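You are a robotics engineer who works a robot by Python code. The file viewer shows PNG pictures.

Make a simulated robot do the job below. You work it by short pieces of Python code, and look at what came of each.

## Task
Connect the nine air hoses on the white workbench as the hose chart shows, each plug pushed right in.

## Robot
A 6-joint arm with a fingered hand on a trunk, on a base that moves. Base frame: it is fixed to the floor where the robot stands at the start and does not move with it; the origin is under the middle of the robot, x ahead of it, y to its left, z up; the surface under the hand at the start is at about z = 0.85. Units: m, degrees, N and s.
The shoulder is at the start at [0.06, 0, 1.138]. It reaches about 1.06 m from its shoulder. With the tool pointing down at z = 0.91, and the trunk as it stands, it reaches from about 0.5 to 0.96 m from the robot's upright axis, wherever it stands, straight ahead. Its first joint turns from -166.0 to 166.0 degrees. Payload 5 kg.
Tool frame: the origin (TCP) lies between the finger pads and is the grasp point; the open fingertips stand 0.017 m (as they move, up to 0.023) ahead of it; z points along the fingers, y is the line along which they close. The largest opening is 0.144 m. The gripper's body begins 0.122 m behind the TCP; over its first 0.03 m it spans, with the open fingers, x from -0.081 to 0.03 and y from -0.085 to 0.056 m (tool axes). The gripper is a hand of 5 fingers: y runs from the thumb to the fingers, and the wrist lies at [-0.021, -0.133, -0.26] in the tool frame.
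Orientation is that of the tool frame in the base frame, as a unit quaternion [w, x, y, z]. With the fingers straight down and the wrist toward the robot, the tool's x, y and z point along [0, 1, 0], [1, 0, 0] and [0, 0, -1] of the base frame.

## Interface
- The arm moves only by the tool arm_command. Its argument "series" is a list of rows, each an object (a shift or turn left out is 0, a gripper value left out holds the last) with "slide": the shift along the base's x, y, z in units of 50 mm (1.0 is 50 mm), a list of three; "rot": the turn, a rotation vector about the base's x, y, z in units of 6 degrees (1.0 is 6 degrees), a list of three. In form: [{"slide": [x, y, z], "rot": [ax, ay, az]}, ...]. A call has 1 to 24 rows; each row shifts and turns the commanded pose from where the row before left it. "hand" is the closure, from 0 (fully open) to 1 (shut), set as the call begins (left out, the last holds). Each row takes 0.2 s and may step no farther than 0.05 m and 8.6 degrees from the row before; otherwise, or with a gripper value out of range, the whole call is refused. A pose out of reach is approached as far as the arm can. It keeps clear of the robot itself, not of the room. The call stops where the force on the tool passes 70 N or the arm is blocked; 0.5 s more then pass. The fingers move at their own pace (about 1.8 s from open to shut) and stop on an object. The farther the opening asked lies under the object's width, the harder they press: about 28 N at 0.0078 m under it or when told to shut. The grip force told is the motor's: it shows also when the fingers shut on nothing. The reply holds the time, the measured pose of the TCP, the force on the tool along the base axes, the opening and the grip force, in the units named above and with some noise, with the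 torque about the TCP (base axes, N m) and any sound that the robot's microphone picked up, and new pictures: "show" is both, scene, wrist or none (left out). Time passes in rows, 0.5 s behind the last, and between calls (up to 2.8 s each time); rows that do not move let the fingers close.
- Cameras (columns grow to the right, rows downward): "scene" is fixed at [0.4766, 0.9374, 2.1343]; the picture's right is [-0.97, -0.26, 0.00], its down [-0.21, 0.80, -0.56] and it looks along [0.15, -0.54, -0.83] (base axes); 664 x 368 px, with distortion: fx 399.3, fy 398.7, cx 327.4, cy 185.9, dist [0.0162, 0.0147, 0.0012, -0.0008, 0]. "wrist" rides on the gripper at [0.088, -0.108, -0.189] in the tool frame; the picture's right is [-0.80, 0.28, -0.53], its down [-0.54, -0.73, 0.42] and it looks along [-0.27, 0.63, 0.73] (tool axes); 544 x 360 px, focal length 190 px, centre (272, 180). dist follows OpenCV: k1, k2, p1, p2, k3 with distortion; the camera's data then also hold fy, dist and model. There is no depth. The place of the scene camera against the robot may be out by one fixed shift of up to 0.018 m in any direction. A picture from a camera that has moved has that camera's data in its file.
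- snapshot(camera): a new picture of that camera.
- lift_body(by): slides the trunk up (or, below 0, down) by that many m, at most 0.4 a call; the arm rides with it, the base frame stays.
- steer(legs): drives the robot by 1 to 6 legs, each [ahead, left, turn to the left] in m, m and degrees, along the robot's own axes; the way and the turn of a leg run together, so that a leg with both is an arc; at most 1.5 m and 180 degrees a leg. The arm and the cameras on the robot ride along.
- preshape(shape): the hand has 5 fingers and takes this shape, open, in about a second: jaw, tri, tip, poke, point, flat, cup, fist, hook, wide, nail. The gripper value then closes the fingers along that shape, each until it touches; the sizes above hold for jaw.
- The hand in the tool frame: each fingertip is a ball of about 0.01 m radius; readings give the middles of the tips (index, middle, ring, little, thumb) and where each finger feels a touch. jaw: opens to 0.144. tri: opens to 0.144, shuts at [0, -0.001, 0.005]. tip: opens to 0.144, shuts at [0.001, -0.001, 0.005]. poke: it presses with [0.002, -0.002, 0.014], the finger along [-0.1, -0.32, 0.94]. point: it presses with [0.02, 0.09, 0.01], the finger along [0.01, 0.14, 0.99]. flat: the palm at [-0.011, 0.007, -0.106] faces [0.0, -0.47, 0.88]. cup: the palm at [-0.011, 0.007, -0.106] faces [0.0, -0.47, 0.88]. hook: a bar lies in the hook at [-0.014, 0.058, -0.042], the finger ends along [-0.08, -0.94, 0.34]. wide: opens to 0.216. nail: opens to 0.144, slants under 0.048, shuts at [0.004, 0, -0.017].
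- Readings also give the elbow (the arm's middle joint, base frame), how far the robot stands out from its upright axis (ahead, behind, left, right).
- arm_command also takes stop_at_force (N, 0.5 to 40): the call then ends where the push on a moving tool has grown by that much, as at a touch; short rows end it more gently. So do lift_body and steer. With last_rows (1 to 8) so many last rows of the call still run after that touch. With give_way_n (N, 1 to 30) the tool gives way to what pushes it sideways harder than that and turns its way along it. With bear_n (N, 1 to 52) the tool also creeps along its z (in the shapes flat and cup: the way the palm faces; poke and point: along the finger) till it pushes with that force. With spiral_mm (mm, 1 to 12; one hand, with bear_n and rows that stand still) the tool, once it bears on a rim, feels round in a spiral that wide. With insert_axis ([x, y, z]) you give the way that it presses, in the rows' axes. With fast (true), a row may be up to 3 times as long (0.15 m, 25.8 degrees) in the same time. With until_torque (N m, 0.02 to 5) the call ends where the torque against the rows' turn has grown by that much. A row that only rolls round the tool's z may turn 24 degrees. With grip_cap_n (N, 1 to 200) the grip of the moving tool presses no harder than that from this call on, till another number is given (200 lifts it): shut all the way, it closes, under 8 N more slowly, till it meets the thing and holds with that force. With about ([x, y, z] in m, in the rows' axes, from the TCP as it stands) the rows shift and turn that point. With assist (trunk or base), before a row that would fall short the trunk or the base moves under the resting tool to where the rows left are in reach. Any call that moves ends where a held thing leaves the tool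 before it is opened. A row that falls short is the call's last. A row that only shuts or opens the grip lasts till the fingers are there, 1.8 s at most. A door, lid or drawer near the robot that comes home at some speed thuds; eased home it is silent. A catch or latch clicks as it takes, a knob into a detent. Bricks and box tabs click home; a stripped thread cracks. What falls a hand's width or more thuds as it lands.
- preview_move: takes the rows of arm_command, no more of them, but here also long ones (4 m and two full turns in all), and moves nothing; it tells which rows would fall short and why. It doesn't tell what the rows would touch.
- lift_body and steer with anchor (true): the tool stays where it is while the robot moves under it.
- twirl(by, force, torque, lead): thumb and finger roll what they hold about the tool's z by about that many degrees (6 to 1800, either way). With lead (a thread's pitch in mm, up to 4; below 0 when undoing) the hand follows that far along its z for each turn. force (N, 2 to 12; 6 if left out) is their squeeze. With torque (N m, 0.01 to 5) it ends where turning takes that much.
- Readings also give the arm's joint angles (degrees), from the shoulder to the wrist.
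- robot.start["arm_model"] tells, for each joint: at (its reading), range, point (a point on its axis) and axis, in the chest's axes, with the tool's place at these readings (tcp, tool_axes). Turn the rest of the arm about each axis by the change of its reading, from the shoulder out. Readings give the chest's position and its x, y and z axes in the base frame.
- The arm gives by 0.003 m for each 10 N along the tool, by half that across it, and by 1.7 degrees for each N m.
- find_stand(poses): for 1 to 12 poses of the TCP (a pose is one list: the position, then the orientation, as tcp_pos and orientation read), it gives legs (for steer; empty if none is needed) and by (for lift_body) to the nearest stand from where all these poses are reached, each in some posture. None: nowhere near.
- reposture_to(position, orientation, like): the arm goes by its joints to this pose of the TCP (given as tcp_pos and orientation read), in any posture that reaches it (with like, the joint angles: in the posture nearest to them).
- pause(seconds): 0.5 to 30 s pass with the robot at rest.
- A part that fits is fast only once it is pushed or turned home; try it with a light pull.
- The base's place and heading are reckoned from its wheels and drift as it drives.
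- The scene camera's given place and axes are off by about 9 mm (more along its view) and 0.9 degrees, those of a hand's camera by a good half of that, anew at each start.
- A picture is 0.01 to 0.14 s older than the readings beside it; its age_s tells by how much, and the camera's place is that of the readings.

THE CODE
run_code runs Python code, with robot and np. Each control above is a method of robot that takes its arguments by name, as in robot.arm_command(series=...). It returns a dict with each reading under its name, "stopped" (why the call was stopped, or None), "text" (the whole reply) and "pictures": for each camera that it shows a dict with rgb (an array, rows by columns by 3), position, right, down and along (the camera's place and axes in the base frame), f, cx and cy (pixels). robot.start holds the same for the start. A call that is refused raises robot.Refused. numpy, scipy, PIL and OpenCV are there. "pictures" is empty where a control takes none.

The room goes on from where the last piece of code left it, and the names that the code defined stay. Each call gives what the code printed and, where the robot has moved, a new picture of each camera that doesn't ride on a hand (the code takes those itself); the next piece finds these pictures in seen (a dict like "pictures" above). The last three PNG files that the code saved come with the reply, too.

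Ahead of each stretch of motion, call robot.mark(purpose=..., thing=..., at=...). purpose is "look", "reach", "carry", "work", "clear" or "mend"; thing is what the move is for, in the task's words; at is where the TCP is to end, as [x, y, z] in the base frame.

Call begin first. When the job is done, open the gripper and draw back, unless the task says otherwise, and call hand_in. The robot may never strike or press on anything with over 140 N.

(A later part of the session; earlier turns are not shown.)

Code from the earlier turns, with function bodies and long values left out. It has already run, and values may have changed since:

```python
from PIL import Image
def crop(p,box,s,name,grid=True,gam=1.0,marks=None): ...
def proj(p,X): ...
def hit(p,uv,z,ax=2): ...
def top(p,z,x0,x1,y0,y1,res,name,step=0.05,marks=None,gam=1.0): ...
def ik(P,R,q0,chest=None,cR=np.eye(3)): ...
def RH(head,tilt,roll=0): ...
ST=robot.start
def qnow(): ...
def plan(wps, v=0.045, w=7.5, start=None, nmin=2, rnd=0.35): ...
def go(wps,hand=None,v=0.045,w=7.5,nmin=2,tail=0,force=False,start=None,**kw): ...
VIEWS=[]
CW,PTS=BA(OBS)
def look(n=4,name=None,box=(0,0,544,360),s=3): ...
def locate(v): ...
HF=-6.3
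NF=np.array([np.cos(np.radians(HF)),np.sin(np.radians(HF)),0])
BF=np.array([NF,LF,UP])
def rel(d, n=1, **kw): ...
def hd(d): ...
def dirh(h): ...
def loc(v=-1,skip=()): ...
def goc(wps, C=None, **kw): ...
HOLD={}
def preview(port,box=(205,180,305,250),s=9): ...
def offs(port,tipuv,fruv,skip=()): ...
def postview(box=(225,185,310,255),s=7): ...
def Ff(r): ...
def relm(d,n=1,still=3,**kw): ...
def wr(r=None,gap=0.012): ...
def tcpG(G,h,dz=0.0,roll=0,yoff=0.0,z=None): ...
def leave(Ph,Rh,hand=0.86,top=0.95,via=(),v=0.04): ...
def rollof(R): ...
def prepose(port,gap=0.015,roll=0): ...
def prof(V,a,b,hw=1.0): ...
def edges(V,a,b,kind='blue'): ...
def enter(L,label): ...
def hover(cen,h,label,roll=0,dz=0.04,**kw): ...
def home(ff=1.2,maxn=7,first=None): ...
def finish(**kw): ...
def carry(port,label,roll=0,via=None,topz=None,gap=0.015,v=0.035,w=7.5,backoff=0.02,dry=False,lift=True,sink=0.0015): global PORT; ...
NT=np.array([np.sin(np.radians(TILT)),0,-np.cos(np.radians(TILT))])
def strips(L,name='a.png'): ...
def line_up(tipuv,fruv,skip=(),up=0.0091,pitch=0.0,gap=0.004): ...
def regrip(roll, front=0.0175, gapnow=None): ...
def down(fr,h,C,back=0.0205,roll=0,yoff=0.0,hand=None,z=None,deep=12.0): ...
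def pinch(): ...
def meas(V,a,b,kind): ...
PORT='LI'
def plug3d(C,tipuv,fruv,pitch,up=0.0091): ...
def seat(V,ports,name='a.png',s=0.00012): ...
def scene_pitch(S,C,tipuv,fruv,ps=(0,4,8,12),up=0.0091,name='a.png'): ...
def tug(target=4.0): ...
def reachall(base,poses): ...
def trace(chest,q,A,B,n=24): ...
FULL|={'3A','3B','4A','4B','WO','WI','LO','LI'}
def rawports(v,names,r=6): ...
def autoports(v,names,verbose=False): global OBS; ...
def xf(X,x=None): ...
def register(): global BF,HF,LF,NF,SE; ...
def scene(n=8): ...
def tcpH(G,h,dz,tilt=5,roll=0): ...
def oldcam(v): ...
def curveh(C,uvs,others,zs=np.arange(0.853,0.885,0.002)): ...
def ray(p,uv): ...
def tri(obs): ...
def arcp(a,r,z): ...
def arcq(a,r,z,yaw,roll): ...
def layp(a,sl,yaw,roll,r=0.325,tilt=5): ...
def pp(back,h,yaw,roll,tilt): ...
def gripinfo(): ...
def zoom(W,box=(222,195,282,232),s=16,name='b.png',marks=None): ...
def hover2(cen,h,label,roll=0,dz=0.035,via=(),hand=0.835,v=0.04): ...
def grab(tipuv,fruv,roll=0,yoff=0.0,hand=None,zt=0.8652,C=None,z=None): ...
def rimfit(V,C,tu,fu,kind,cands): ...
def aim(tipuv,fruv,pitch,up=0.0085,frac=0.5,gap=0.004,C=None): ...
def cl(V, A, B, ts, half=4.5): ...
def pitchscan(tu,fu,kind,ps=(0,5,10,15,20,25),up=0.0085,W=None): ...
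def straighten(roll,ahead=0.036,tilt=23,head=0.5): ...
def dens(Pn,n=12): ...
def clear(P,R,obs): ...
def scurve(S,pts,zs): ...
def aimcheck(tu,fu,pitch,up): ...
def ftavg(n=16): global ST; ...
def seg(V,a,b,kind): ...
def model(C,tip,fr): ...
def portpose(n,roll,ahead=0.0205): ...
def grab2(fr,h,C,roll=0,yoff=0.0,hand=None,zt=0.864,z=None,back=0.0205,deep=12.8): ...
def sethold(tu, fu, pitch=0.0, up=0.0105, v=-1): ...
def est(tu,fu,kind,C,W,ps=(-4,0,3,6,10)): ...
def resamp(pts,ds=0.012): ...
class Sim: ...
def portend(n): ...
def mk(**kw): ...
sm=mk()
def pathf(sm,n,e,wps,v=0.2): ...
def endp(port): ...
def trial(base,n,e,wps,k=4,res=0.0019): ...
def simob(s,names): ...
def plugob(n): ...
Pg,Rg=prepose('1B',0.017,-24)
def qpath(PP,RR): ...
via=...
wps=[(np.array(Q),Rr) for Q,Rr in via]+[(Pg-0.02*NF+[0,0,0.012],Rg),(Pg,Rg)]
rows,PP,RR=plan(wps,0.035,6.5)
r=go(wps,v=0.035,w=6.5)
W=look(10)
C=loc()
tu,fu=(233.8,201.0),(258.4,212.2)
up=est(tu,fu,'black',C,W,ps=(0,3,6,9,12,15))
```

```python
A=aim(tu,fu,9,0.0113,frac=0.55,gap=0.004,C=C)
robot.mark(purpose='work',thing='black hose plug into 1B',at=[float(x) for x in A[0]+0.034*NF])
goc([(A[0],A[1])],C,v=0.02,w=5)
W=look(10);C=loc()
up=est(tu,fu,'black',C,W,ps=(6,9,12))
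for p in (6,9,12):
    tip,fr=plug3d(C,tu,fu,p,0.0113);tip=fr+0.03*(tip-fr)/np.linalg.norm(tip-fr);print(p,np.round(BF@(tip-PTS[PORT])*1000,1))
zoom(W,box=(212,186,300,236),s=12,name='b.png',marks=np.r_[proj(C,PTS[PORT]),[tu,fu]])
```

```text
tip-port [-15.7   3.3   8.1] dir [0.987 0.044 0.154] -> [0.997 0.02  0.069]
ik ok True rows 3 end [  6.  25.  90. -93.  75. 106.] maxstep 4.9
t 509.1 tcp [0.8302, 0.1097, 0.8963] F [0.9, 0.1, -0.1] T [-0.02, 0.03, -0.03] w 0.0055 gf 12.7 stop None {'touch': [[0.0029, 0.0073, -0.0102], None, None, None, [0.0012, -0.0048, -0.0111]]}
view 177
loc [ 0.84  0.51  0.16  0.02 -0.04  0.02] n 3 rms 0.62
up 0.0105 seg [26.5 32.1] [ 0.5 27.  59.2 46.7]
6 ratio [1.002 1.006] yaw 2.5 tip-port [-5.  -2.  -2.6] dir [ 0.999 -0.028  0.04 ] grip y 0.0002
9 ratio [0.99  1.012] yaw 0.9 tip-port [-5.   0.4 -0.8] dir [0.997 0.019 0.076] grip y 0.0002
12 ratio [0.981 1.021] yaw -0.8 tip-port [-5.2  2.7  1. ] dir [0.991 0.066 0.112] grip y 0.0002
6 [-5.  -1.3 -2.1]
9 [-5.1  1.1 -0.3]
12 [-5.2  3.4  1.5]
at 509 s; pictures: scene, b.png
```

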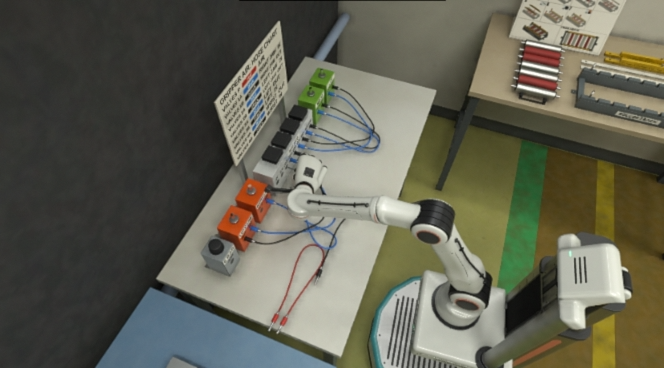

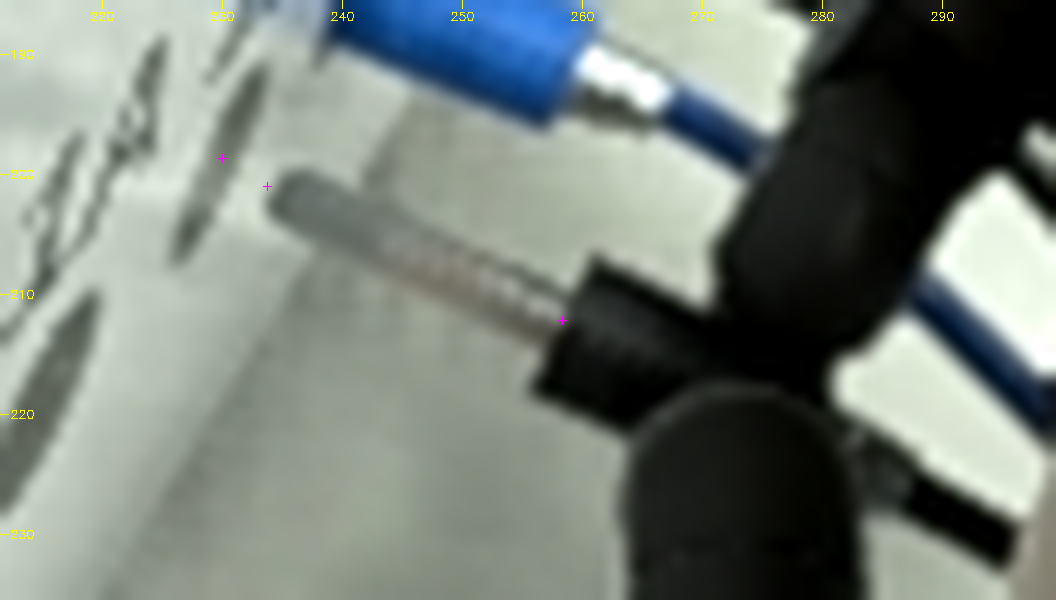

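```python
r=rel(BF@HOLD['u2']*12.5+[0,-0.4,0],4,stop_at_force=3);wr()
W=look(4);zoom(W,box=(212,186,300,236),s=12,name='b.png',marks=[tu,fu])
```

```text
t 510.3 tcp [0.843, 0.107, 0.8971] F [-0.8, 0.5, 0.0] T [0.01, -0.04, 0.01] w 0.0061 gf 12.5 stop None {'touch': [[0.0012, 0.0076, -0.0107], None, None, None, [0.0026, -0.0056, -0.0118]]}
F [-0.8  0.4  0. ] M at hole [ 0.02 -0.03 -0.01] r [47.3  5.4 13.3]
view 178
at 511 s; pictures: scene, b.png
```

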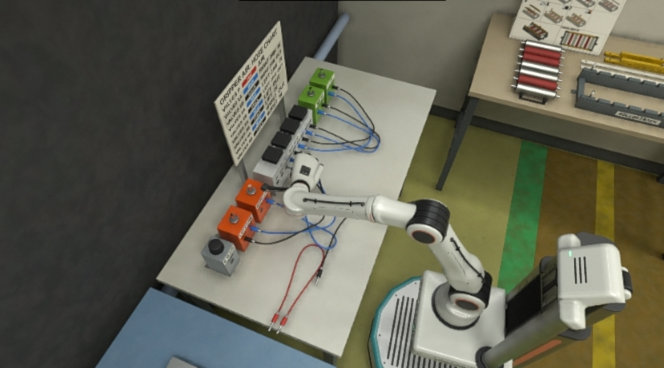

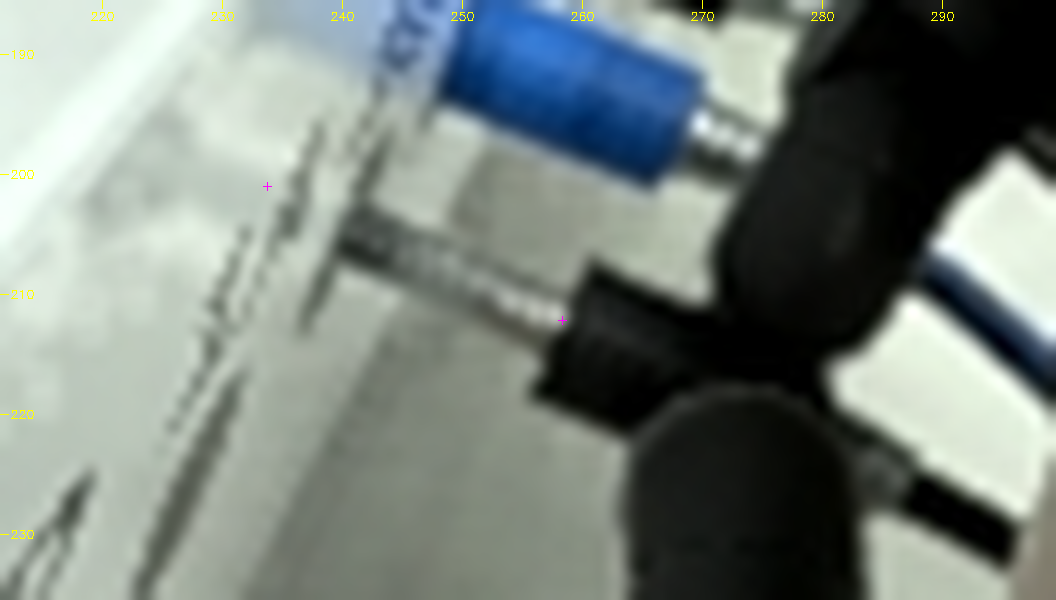

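```python
def straighten2(roll,up,y,ahead=0.036,tilt=23,head=0.5):
    Rn=RH(HF+head,tilt,roll);off=Rn@(up*NT+np.array([0,y,0]));off-=NF*(off@NF)
    go([(PTS[PORT]-ahead*NF-off,Rn)],v=0.003,w=3);return wr()
straighten2(-24,0.0106,0.0,tilt=22)
ok=finish();print(ok,'1B' in FULL)
```

```text
ik ok True rows 3 end [  6.  26.  88. -93.  74. 108.] maxstep 1.6
t 511.6 tcp [0.8471, 0.1069, 0.9012] F [-2.0, -0.4, -0.5] T [-0.01, 0.01, -0.01] w 0.006 gf 13.0 stop None {'touch': [[0.0012, 0.0072, -0.0105], None, None, None, [0.0026, -0.0052, -0.0107]]}
F [-1.9 -0.6 -0.5] M at hole [-0.01  0.01  0.01] r [43.2  5.   9.2]
F [-1.9 -0.6 -0.5] M at hole [-0.01  0.01  0.01] r [43.2  5.   9.2]
t 512.6 tcp [0.8508, 0.1054, 0.9007] F [-3.6, -2.3, 0.2] T [0.03, -0.05, -0.18] w 0.0056 gf 27.5 stop None {'touch': [[0.0082, 0.0082, -0.0086], None, None, None, [0.0035, -0.0053, -0.0102]]}
   step 5.0 -0.1 0.1 adv 3.8
F [-3.3 -2.7  0.2] M at hole [ 0.01 -0.01 -0.1 ] r [39.4  6.1  9.7]
t 513.5 tcp [0.8561, 0.1064, 0.9011] F [-10.8, -2.0, 1.2] T [-0.01, -0.15, -0.13] w 0.0052 gf 28.4 stop None {'touch': [[0.0057, 0.0073, -0.0085], None, None, None, [0.0003, -0.0057, -0.0093]]}
   step 9.0 2.5 -0.1 adv 5.2
F [-10.5  -3.1   1.2] M at hole [-0.03 -0.01 -0.07] r [34.2  4.6  9.3]
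t 514.4 tcp [0.8636, 0.1066, 0.9024] F [-10.9, -2.8, 2.2] T [-0.01, -0.1, 0.02] w 0.0048 gf 27.7 stop None {'touch': [[0.0002, 0.0081, -0.0089], None, None, None, [-0.0031, -0.0059, -0.0076]]}
   step 6.4 0.9 -0.1 adv 7.4
F [-10.5  -3.9   2.2] M at hole [-0.04  0.04  0.09] r [26.8  3.6  8. ]
t 515.3 tcp [0.8695, 0.1062, 0.9036] F [-12.4, -0.4, -0.4] T [0.0, -0.1, -0.03] w 0.0047 gf 28.0 stop None {'touch': [[0.0001, 0.0078, -0.0093], None, None, None, [-0.0028, -0.006, -0.0079]], 'heard': 'snap'}
   step 6.4 -1.2 0.6 adv 5.9
F [-12.3  -1.7  -0.4] M at hole [ 0.   -0.02 -0.04] r [20.9  3.3  6.8]
t 516.1 tcp [0.8642, 0.1052, 0.9022] F [-2.4, -3.0, 1.1] T [0.05, -0.15, -0.28] w 0.0044 gf 27.9 stop None {'touch': [[0.0161, 0.0048, -0.0063], None, None, None, [0.0032, -0.0074, -0.0079]]}
pull [-2.1 -3.2  1.1]
t 516.8 tcp [0.8635, 0.1067, 0.9012] F [3.8, -2.7, 0.0] T [-0.02, 0.05, 0.02] w 0.0044 gf 27.4 stop None {'touch': [[0.0029, 0.0069, -0.0083], None, None, None, [0.0021, -0.0064, -0.0071]]}
pull [ 4.1 -2.3  0. ]
view 179
True True
at 517 s; pictures: scene, b.png
```

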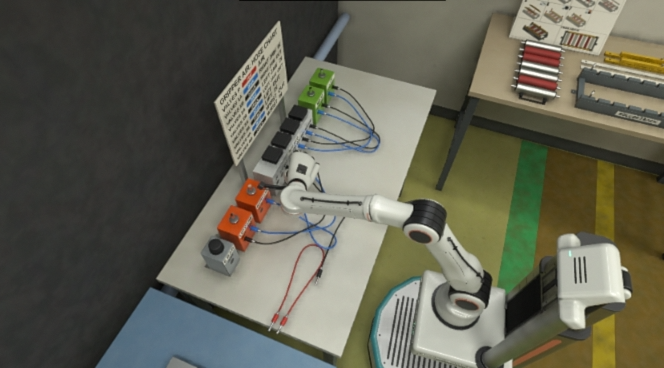

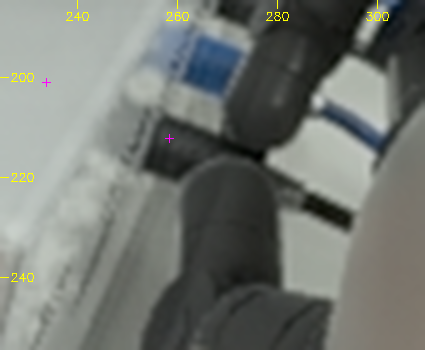

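```python
ims=[crop(VIEWS[v],(205,260,305,360),6,None,gam=0.8) for v in (176,179)]
Image.fromarray(np.hstack(ims)).save('a.png')
crop(VIEWS[179],(0,0,544,360),2,'b.png',gam=0.8)
S=scene(16);top(S,0.858,0.45,0.95,-0.1,0.70,0.0007,'c.png',gam=0.8)
```

```text
at 517 s; pictures: a.png, b.png, c.png
```

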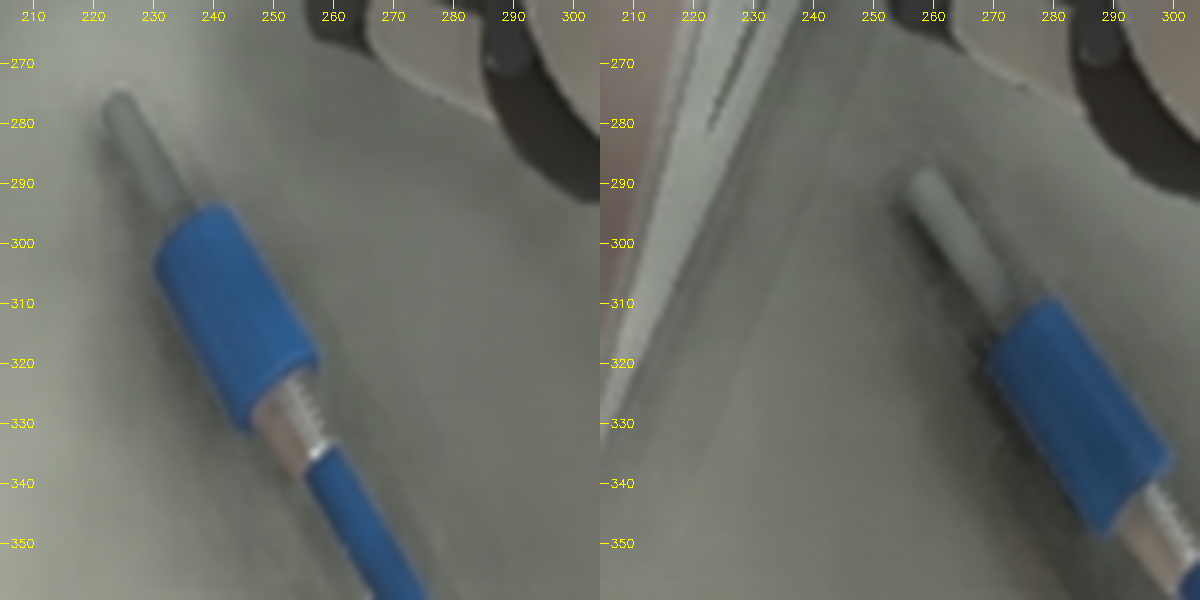

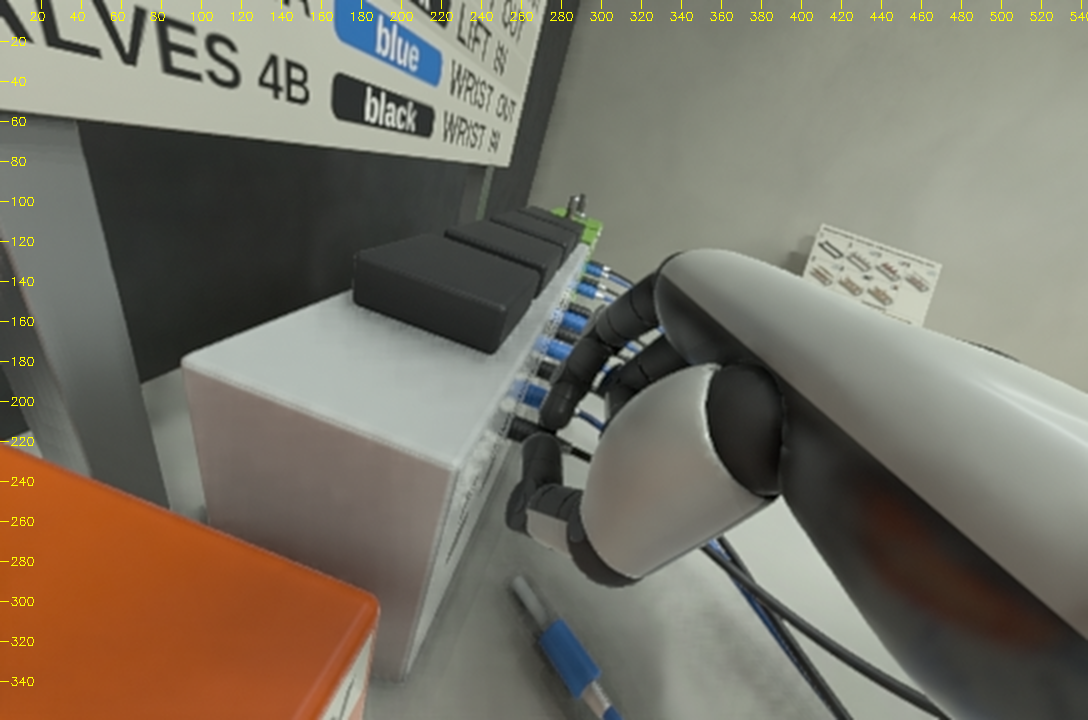

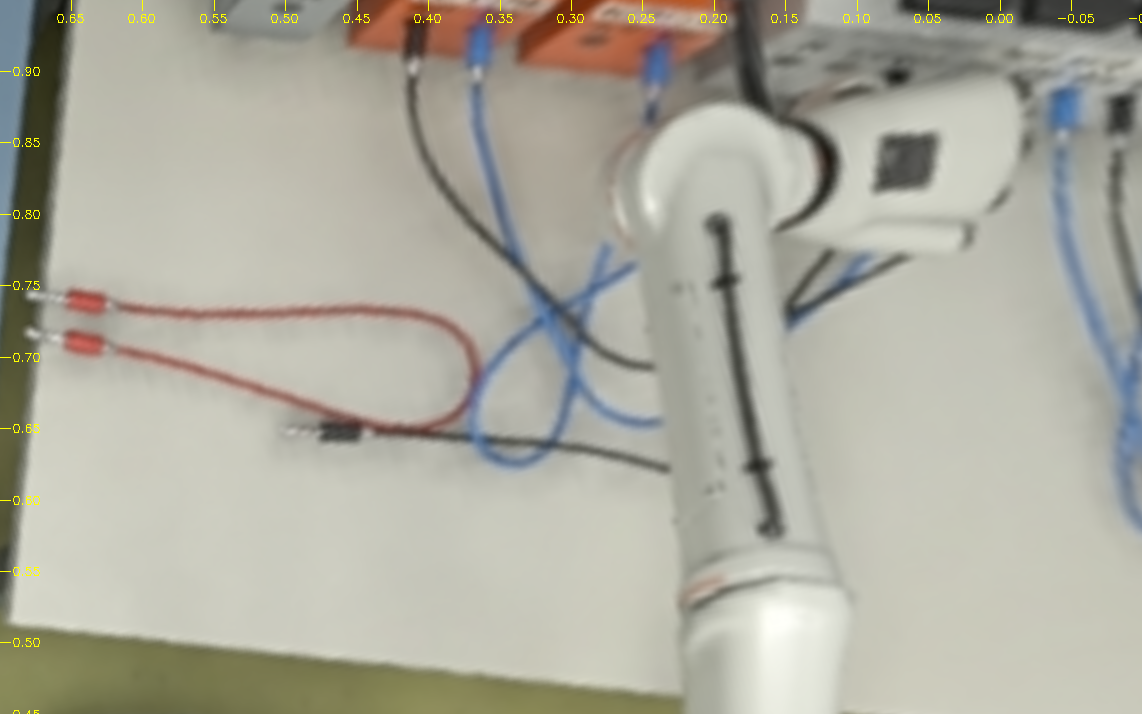

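```python
Ca=locate(176);Cb=locate(179);Cc=locate(167)
print(tri([(Ca,(223.5,275.6)),(Cb,(258,288.6))]))
print('body front',tri([(Ca,(236.3,299)),(Cb,(274.8,314.8))]),'rear',tri([(Ca,(251,325.8)),(Cb,(293.5,342.8))]))
for z in (0.8545,0.857,0.859): print(z,hit(Ca,(223.5,275.6),z),hit(Ca,(236.3,299),z+0.004),hit(Ca,(251,325.8),z+0.008))
print(hit(Ca,(272,358),0.865),hit(Ca,(272,358),0.859))
crop(VIEWS[167],(280,105,325,150),14,'a.png')
```

```text
loc [ 0.55  0.35 -0.08  0.01 -0.03  0.02] n 3 rms 0.39
loc [ 1.96  0.37  0.33  0.02 -0.15  0.01] n 2 rms 1.28
(array([0.8563, 0.152 , 0.8462]), [array([ 0.1, -0.3]), array([-0.1,  0.3])])
body front (array([0.8361, 0.175 , 0.8498]), [array([ 0. , -0.1]), array([-0. ,  0.1])]) rear (array([0.8171, 0.1943, 0.8505]), [array([ 0.2, -0.6]), array([-0.1,  0.6])])
0.8545 [0.8556 0.1579 0.8545] [0.8362 0.18   0.8585] [0.8184 0.2005 0.8625]
0.857 [0.8554 0.1596 0.857 ] [0.8362 0.1814 0.861 ] [0.8187 0.2016 0.865 ]
0.859 [0.8552 0.1609 0.859 ] [0.8363 0.1826 0.863 ] [0.8189 0.2026 0.867 ]
[0.7988 0.2189 0.865 ] [0.7974 0.2166 0.859 ]
at 517 s; pictures: a.png
```

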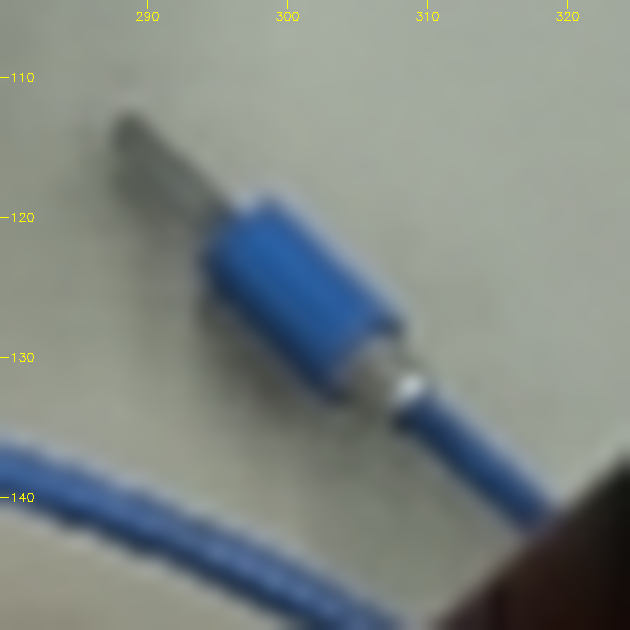

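```python
h9=(np.array([PTS['1B'],PTS['1B']-0.036*NF,(0.81,0.121,0.906),(0.763,0.142,0.895),(0.718,0.162,0.88)]),0.003)
ob=plugob('RJI')+plugob('1B')+[h9]+simob(sm,['H6','H8'])+[(sm.X[sm.sl['H7']][:14],0.003)]
G=np.array([0.8227,0.1954])
for dz in (0.04,0.025,0.012,0): print(dz,clear(*tcpG(G,-49,dz,0),ob))
Ph,Rh=tcpG(G,-49,0.035,0)
W=hover(G+0.006*dirh(-49)[:2],-49,'blue hose plug for 1A',0,dz=0.035,hand=0.865,via=[(np.array([0.832,0.16,0.935]),RH(-28,25,-10)),(Ph+[0,-0.004,0.028],RH(-46,25,-1))])
S=scene(16);top(S,0.858,0.45,0.95,-0.1,0.70,0.0007,'c.png',gam=0.8)
```

```text
0.04 {'index': [100, 95, 72, 64, 26, 70, 75, 88], 'mid': [80, 71, 107, 99, 46, 87, 78, 64], 'ring': [84, 73, 130, 121, 56, 86, 69, 58], 'little': [91, 79, 152, 144, 76, 89, 68, 59], 'thumb': [29, 27, 84, 83, 78, 116, 123, 28]}
0.025 {'index': [102, 97, 74, 66, 21, 63, 66, 87], 'mid': [76, 67, 105, 97, 38, 76, 66, 56], 'ring': [80, 68, 129, 120, 49, 76, 57, 48], 'little': [87, 74, 151, 143, 69, 79, 55, 48], 'thumb': [24, 20, 86, 85, 79, 114, 118, 21]}
0.012 {'index': [105, 100, 77, 69, 16, 58, 58, 88], 'mid': [74, 65, 105, 97, 33, 68, 57, 50], 'ring': [78, 66, 129, 121, 45, 68, 47, 40], 'little': [85, 72, 151, 143, 64, 69, 44, 38], 'thumb': [20, 14, 89, 88, 81, 113, 115, 15]}
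0 {'index': [108, 104, 82, 74, 12, 52, 51, 90], 'mid': [74, 65, 106, 98, 30, 61, 49, 47], 'ring': [78, 66, 130, 122, 42, 62, 39, 34], 'little': [85, 72, 152, 144, 59, 61, 35, 30], 'thumb': [17, 11, 93, 92, 85, 113, 113, 10]}
ik ok True rows 9 end [  2.  40.  61. -80. 116. 109.] maxstep 7.5
t 520.3 tcp [0.823, 0.191, 0.8827] F [-0.6, 0.1, 0.3] T [0.0, 0.0, -0.01] w 0.0211 gf 0.0 stop None {}
view 180
at 520 s; pictures: scene, b.png, c.png
```

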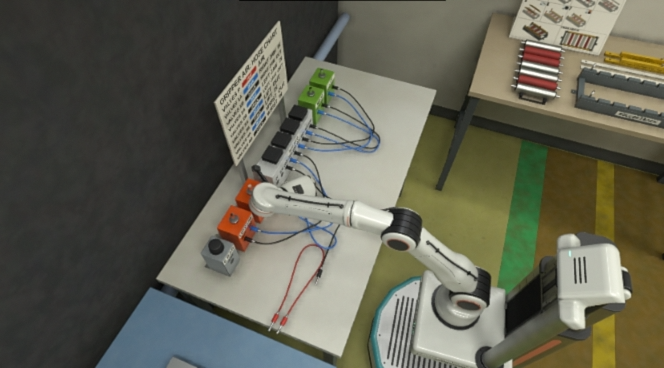

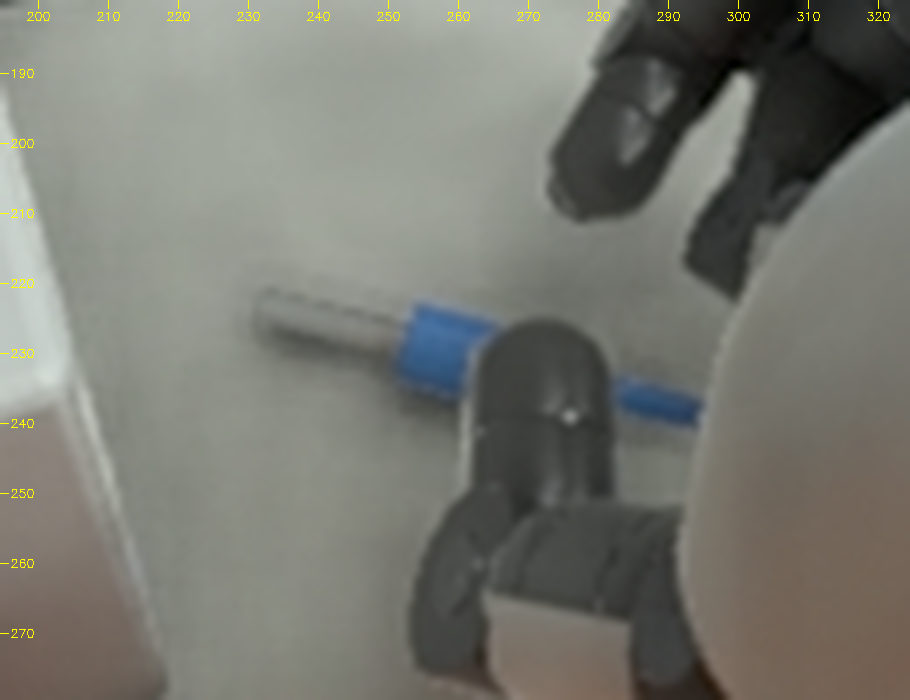

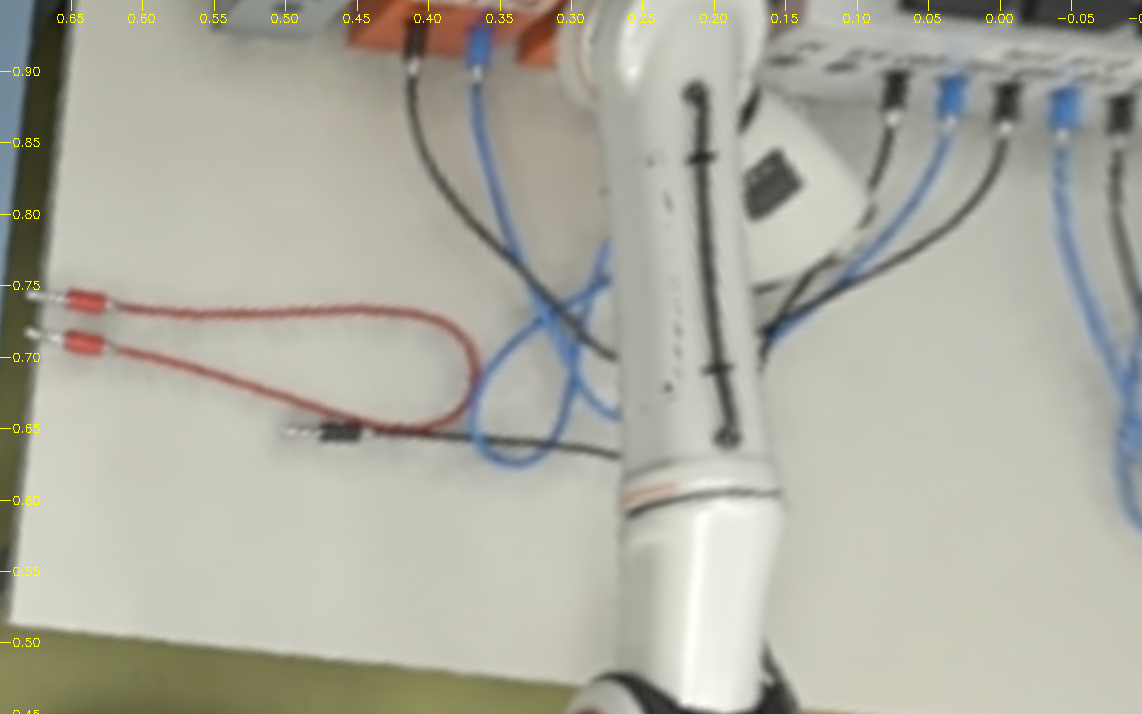

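```python
C=loc()
tip=hit(C,(231,223.3),0.8545);fr=hit(C,(252.6,229.0),0.8585);print(tip,fr,hd(tip-fr),np.linalg.norm(tip-fr),hit(C,(283,235.6),0.8635))
print(tri([(Ca,(223.5,275.6)),(C,(231.5,223.4))]),tri([(Ca,(236.3,299)),(C,(252.6,229.0))]))
W=grab2(fr,-48.5,C,deep=12.5)
```

```text
[0.8583 0.1572 0.8545] [0.8387 0.1786 0.8585] -47.426726382148914 0.02930444123627617 [0.8111 0.2057 0.8635]
(array([0.8564, 0.1547, 0.8489]), [array([-0.4,  0.4]), array([ 0.1, -0.4])]) (array([0.8362, 0.1754, 0.85  ]), [array([-0.2,  0.2]), array([ 0. , -0.2])])
ik ok True rows 2 end [  2.  40.  62. -78. 113. 112.] maxstep 2.2
t 521.2 tcp [0.8262, 0.189, 0.8606] F [-0.2, 0.3, 0.8] T [-0.05, 0.0, -0.02] w 0.0211 gf 0.0 stop None {}
err [0.1747 0.4211 0.144 ]
t 522.2 tcp [0.8271, 0.1888, 0.8502] F [0.8, 0.6, 1.1] T [-0.02, 0.0, 0.01] w 0.0211 gf 0.0 stop None {}
tips z [0.8663 0.8683]
t 522.8 tcp [0.8266, 0.1884, 0.847] F [-0.9, -0.2, 1.3] T [0.0, 0.06, 0.05] w 0.0211 gf 0.1 stop None {}
t 524.5 tcp [0.8266, 0.1885, 0.8472] F [0.1, 1.1, 0.1] T [-0.03, 0.02, 0.03] w 0.0077 gf 28.4 stop None {'mean force': [0.24, 0.1, 0.16], 'touch': [[0.0044, 0.0066, -0.0131], None, None, None, [0.0046, -0.0085, -0.0142]]}
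[0.0051, 0.014, -0.0165] [0.0029, -0.0151, -0.0179]
grip: d 29.2 tipz [0.8643 0.8647] gf 28.4
view 181
at 524 s; pictures: scene, b.png
```

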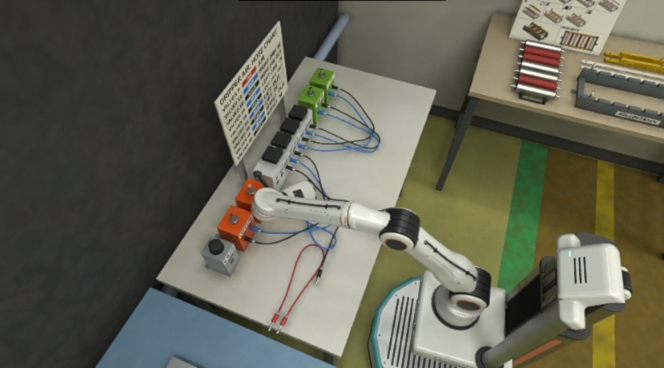

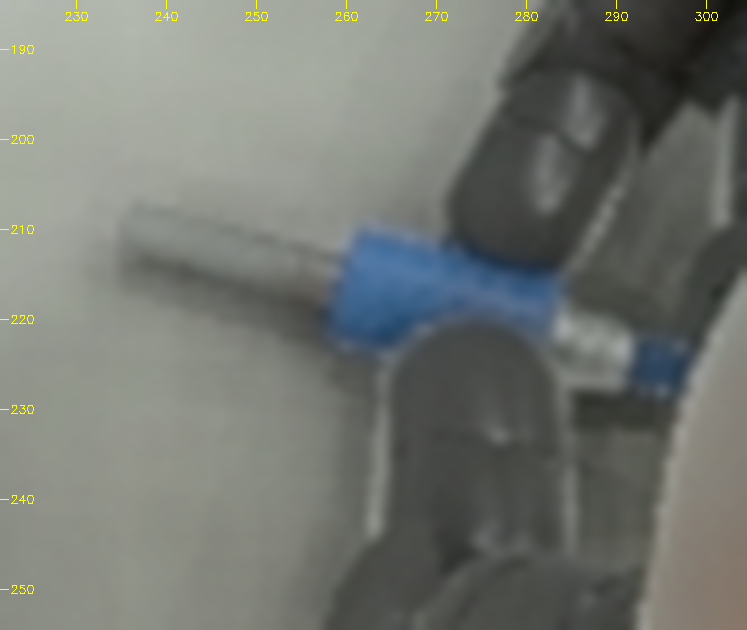

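```python
sethold((234.7,207.5),(259.7,215.8),0,0.011)
Pg,Rg=prepose('1A',0.015,-24);ob=plugob('1B')+plugob('RJI')+[h9]
print(Pg)
via=[([0.820,0.176,0.897],RH(-30,25,-13))]
print(clear(np.array(via[0][0]),via[0][1],ob))
for P_ in (Pg-0.008*NF+[0,0,0.012],Pg,Pg+0.02*NF,Pg+0.045*NF): print(clear(P_,Rg,ob))
if carry('1A','blue hose plug to 1A',-24,via=via,v=0.03,w=6,sink=0,gap=0.015,backoff=0.008,dry=True):
    W=carry('1A','blue hose plug to 1A',-24,via=via,v=0.03,w=6,sink=0,gap=0.015,backoff=0.008)
```

```text
[ 0.0456 -0.0024  0.0091] [ 0.0184 -0.0018 -0.0036] -47.4282140144235
[0.8262 0.1464 0.9009]
{'index': [58, 49, 112, 108, 24], 'mid': [96, 86, 94, 87, 45], 'ring': [117, 106, 104, 94, 47], 'little': [140, 130, 113, 102, 59], 'thumb': [79, 76, 39, 33, 67]}
{'index': [44, 34, 135, 134, 21], 'mid': [86, 76, 126, 120, 50], 'ring': [104, 93, 140, 132, 49], 'little': [126, 114, 151, 142, 55], 'thumb': [62, 56, 74, 67, 41]}
{'index': [32, 23, 131, 130, 11], 'mid': [74, 64, 117, 112, 38], 'ring': [93, 81, 131, 123, 37], 'little': [115, 103, 142, 133, 42], 'thumb': [57, 51, 66, 59, 41]}
{'index': [17, 12, 127, 128, 11], 'mid': [57, 49, 107, 103, 36], 'ring': [74, 64, 117, 111, 34], 'little': [96, 85, 127, 119, 39], 'thumb': [47, 46, 53, 47, 44]}
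{'index': [7, 10, 125, 128, 11], 'mid': [40, 36, 97, 96, 35], 'ring': [53, 44, 103, 99, 32], 'little': [74, 63, 110, 104, 36], 'thumb': [42, 45, 40, 40, 46]}
ik ok True rows 11 end [  2.  22.  96. -96.  76. 115.] maxstep 6.4
ik ok True rows 11 end [  2.  22.  96. -96.  76. 115.] maxstep 6.4
t 527.2 tcp [0.8267, 0.147, 0.9001] F [0.4, 1.7, -0.4] T [0.01, 0.01, -0.02] w 0.0074 gf 28.0 stop None {'touch': [[0.0041, 0.0056, -0.0115], None, None, None, [0.0038, -0.007, -0.014]]}
[0.0052, 0.0133, -0.0157] [0.0042, -0.0156, -0.0181]
view 182
at 530 s; pictures: scene, b.png
```

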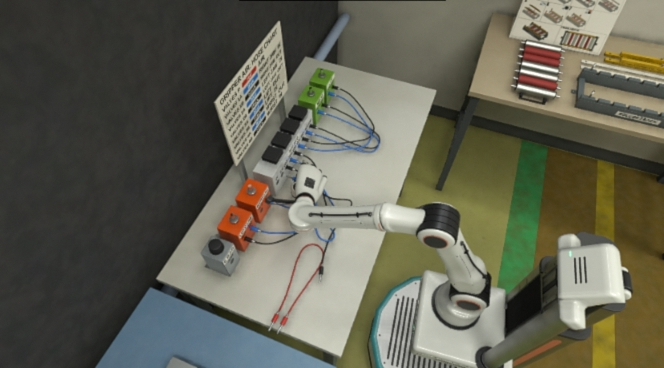

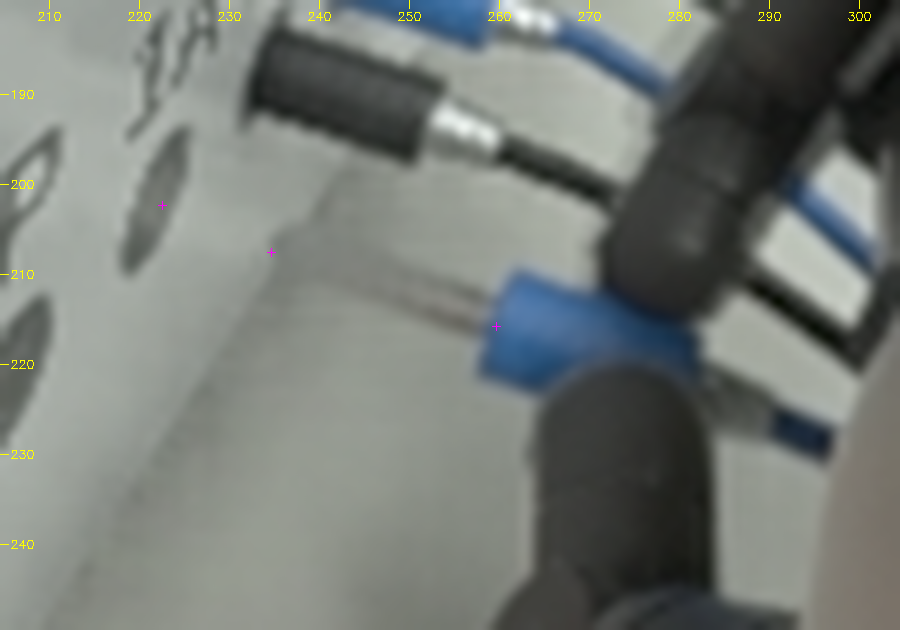

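```python
W=look(16);C=loc()
def zoom2(W,box=(212,190,300,232),s=12,name='b.png',marks=None,ref=(232,200,256,218),k=3.0):
    a=W['rgb'];x0,y0,x1,y1=ref;m=np.median(a[y0:y1,x0:x1].reshape(-1,3),0)
    crop(np.clip((a-m)*k+128,0,255),box,s,name,marks=marks)
zoom2(W,marks=proj(C,PTS[PORT]),k=4)
```

```text
view 183
loc [ 0.47  0.61  0.05  0.04 -0.03  0.02] n 2 rms 0.47
at 535 s; pictures: b.png
```

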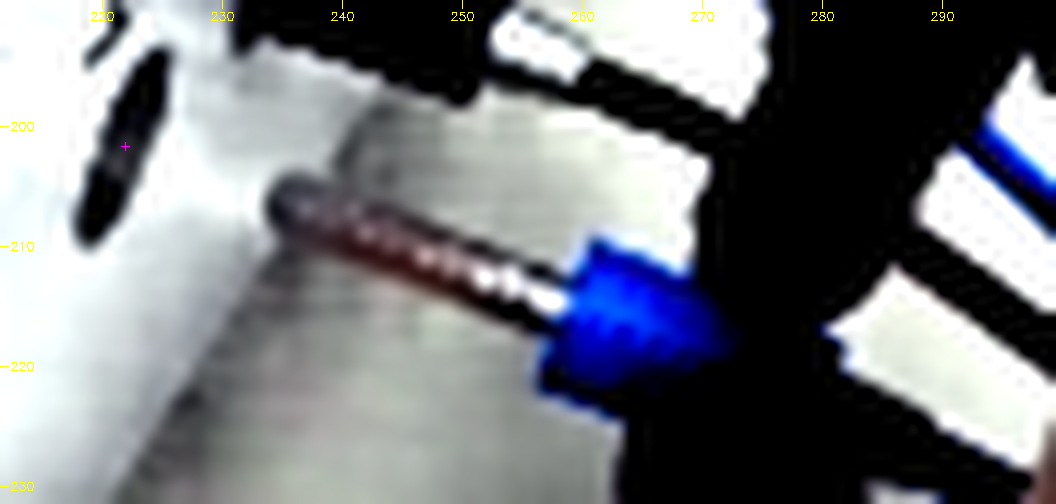

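```python
tu,fu=(233.8,205.7),(258.7,215.4)
up=est(tu,fu,'blue',C,W,ps=(0,2,4,6,9))
rimfit(W,C,tu,fu,'blue',[(p,plug3d(C,tu,fu,p,up)) for p in (0,5,10)])
zoom(W,box=(212,186,300,236),s=12,name='b.png',marks=np.r_[proj(C,PTS[PORT]),[tu,fu]])
```

```text
up 0.0132 seg [26.9 32.4] [-0.1 26.8 59.3 36.6]
0 ratio [1.018 0.992] yaw 2.0 tip-port [-15.    1.4   1. ] dir [ 0.998 -0.052  0.02 ] grip y -0.0037
2 ratio [1.006 0.993] yaw 1.0 tip-port [-15.    2.9   2.2] dir [ 0.999 -0.021  0.044] grip y -0.0036
4 ratio [0.996 0.995] yaw -0.0 tip-port [-15.1   4.4   3.3] dir [0.998 0.01  0.069] grip y -0.0036
6 ratio [0.988 0.998] yaw -1.1 tip-port [-15.3   5.8   4.5] dir [0.995 0.04  0.093] grip y -0.0035
9 ratio [0.978 1.006] yaw -2.6 tip-port [-15.5   8.1   6.3] dir [0.988 0.086 0.129] grip y -0.0035
edge [ 0.03 -0.03 -0.08 -0.07 -0.07 -0.11 -0.16 -0.11  0.    0.09] fit [ 0.0086  0.0019 -0.1234]
0 [ 0.0082 -0.0003 -0.5993]
5 [-0.0006  0.0005  0.0421]
10 [-0.0091  0.0013  0.6934]
at 535 s; pictures: b.png
```

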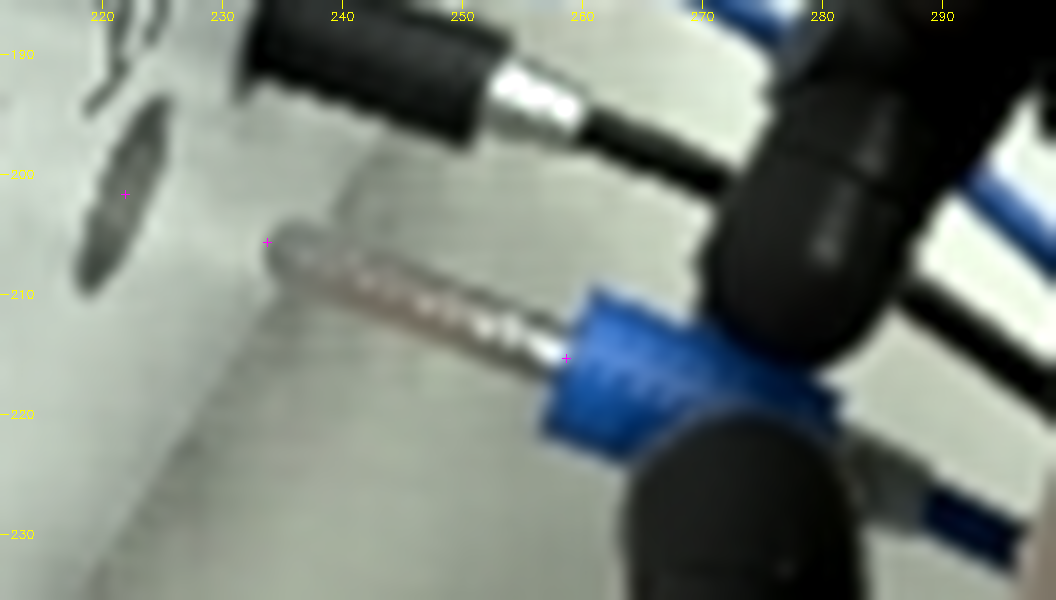

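```python
A=aim(tu,fu,3.5,0.0108,frac=0.8,gap=0.004,C=C)
robot.mark(purpose='work',thing='blue hose plug into 1A',at=[float(x) for x in A[0]+0.034*NF])
goc([(A[0],A[1])],C,v=0.02,w=5);print(ST['fingertips'][0],ST['fingertips'][4])
W=look(8);C=loc()
up=est(tu,fu,'blue',C,W,ps=(1,3.5,6))
zoom2(W,marks=np.r_[proj(C,PTS[PORT]),[tu,fu]],k=2.5)
```

```text
tip-port [-14.9   1.9   1.4] dir [0.998 0.002 0.063] -> [1.    0.    0.013]
ik ok True rows 2 end [  2.  24.  91. -94.  78. 109.] maxstep 2.9
t 535.6 tcp [0.8361, 0.1451, 0.9004] F [0.1, -0.2, 0.6] T [-0.03, -0.05, -0.01] w 0.0056 gf 12.2 stop None {'touch': [[0.0042, 0.0064, -0.0084], None, None, None, [0.0013, -0.0078, -0.0101]]}
[0.0053, 0.0114, -0.0169] [0.0036, -0.0149, -0.0164]
view 184
loc [ 0.84 -0.14  0.12 -0.02 -0.05  0.01] n 2 rms 0.62
up 0.0095 seg [26.6 32.4] [ 0.2 26.8 59.2 55.7]
1 ratio [1.018 1.01 ] yaw 1.5 tip-port [-3.7 -2.8 -2.3] dir [ 0.999 -0.038 -0.019] grip y -0.0017
3.5 ratio [1.004 1.012] yaw 0.2 tip-port [-3.7 -0.9 -0.8] dir [1.    0.    0.011] grip y -0.0017
6 ratio [0.994 1.016] yaw -1.1 tip-port [-3.8  0.9  0.6] dir [0.998 0.039 0.042] grip y -0.0016
at 536 s; pictures: scene, b.png
```

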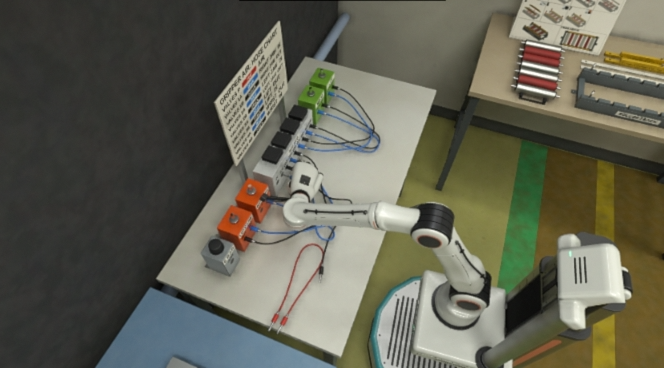

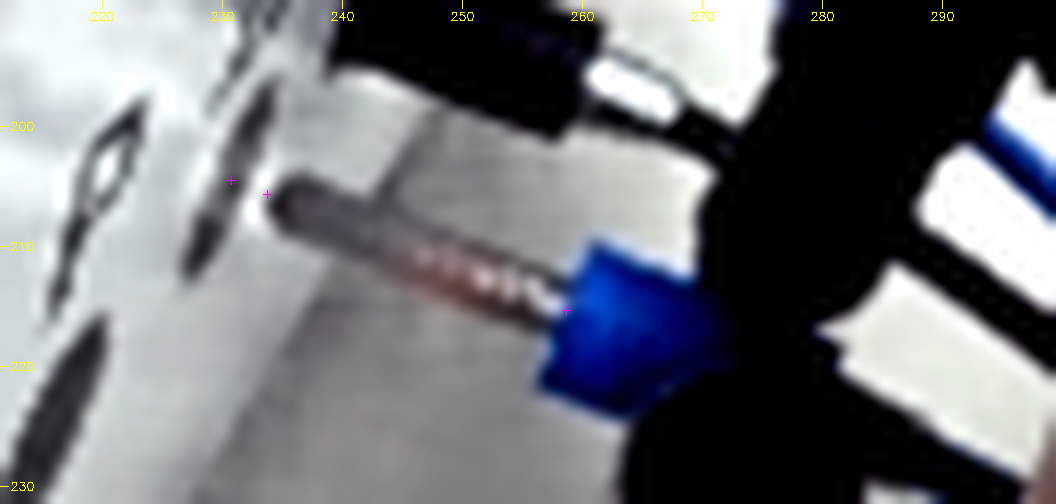

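```python
r=rel([12.5,0.5,0.5],4,stop_at_force=3);F,M=wr()
if not r['stopped']:
    ok=finish();print(ok,PORT in FULL)
else:
    W=look(6);zoom2(W,marks=[tu,fu],k=2.5)
```

```text
t 536.9 tcp [0.8506, 0.1452, 0.9003] F [-0.7, -0.1, 0.4] T [0.02, -0.04, -0.04] w 0.0056 gf 12.2 stop None {'touch': [[0.0022, 0.0065, -0.0097], None, None, None, [0.0004, -0.0085, -0.0106]]}
F [-0.7 -0.2  0.4] M at hole [ 0.02 -0.01 -0.04] r [43.8  4.5 10.1]
F [-0.7 -0.2  0.4] M at hole [ 0.02 -0.01 -0.04] r [43.8  4.5 10.1]
t 538.4 tcp [0.8543, 0.1423, 0.9031] F [2.7, -0.3, 2.4] T [-0.02, -0.03, -0.15] w 0.005 gf 28.2 stop None {'touch': [[0.0052, 0.0055, -0.0069], None, None, None, [-0.0037, -0.0081, -0.0061]]}
   step 5.0 0.5 -0.2 adv 4.0
F [ 2.7 -0.   2.4] M at hole [-0.03  0.04 -0.13] r [39.8  7.   7.3]
t 539.7 tcp [0.8608, 0.1441, 0.9033] F [-10.4, -1.6, 1.7] T [-0.04, 0.07, -0.03] w 0.0045 gf 28.0 stop None {'touch': [[-0.0006, 0.0057, -0.0073], None, None, None, [-0.0022, -0.0085, -0.0077]]}
   step 9.0 2.9 0.6 adv 6.3
F [-10.2  -2.7   1.7] M at hole [-0.07  0.19  0.01] r [33.5  4.5  7.1]
t 540.6 tcp [0.8655, 0.1441, 0.9023] F [-14.9, -2.1, 0.9] T [0.03, -0.13, 0.07] w 0.0045 gf 27.7 stop None {'touch': [[-0.0008, 0.0056, -0.0067], None, None, None, [-0.0018, -0.0073, -0.0081]]}
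   step 6.6 -0.2 2.0 adv 4.7
F [-14.6  -3.7   0.9] M at hole [0.01 0.02 0.12] r [28.9  4.   8.1]
t 541.3 tcp [0.8711, 0.1419, 0.9037] F [-9.8, 0.0, -0.8] T [-0.04, -0.04, 0.03] w 0.0044 gf 28.3 stop None {'touch': [[-0.0002, 0.0054, -0.0069], None, None, None, [-0.0009, -0.0084, -0.0082]]}
   step 4.1 -1.6 0.2 adv 5.8
F [-9.7 -1.  -0.8] M at hole [-0.04  0.   -0.  ] r [23.1  5.6  6.7]
t 542.1 tcp [0.8759, 0.1421, 0.9023] F [-17.0, 0.7, -2.2] T [-0.01, -0.09, 0.02] w 0.0045 gf 28.2 stop None {'touch': [[-0.001, 0.0054, -0.0065], None, None, None, [-0.0012, -0.0082, -0.0085]], 'heard': 'snap'}
   step 6.8 0.0 0.0 adv 4.8
F [-17.   -1.1  -2.2] M at hole [ 0.    0.01 -0.04] r [18.3  4.9  8.1]
t 543.0 tcp [0.8742, 0.142, 0.9036] F [1.4, 0.2, -4.0] T [-0.01, 0.02, 0.0] w 0.0042 gf 27.8 stop None {'touch': [[0.0049, 0.0058, -0.007], None, None, None, [0.0019, -0.0082, -0.007]]}
pull [ 1.4  0.3 -4. ]
t 543.5 tcp [0.8734, 0.1408, 0.9036] F [4.9, -0.3, -5.5] T [-0.01, 0.09, 0.01] w 0.0036 gf 27.8 stop None {'touch': [[0.0042, 0.0057, -0.0071], None, None, None, [0.003, -0.0084, -0.0079]]}
pull [ 4.9  0.2 -5.5]
view 185
True True
at 543 s; pictures: scene, b.png
```

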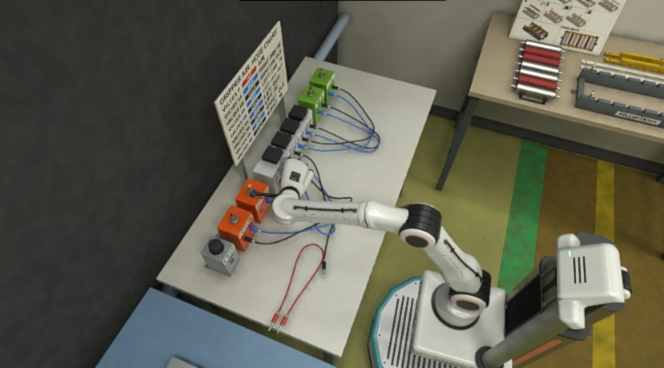

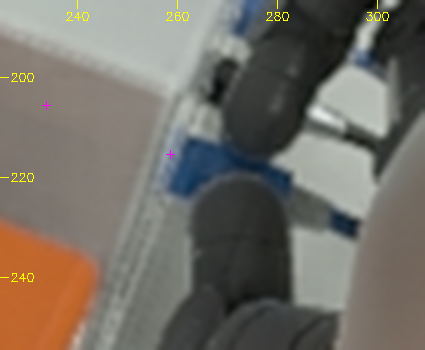

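```python
S=scene(12);top(S,0.858,0.45,0.95,-0.1,0.70,0.0007,'c.png',gam=0.8)
crop(S,(280,150,380,290),7,'b.png',gam=0.8)
```

```text
at 543 s; pictures: c.png, b.png
```

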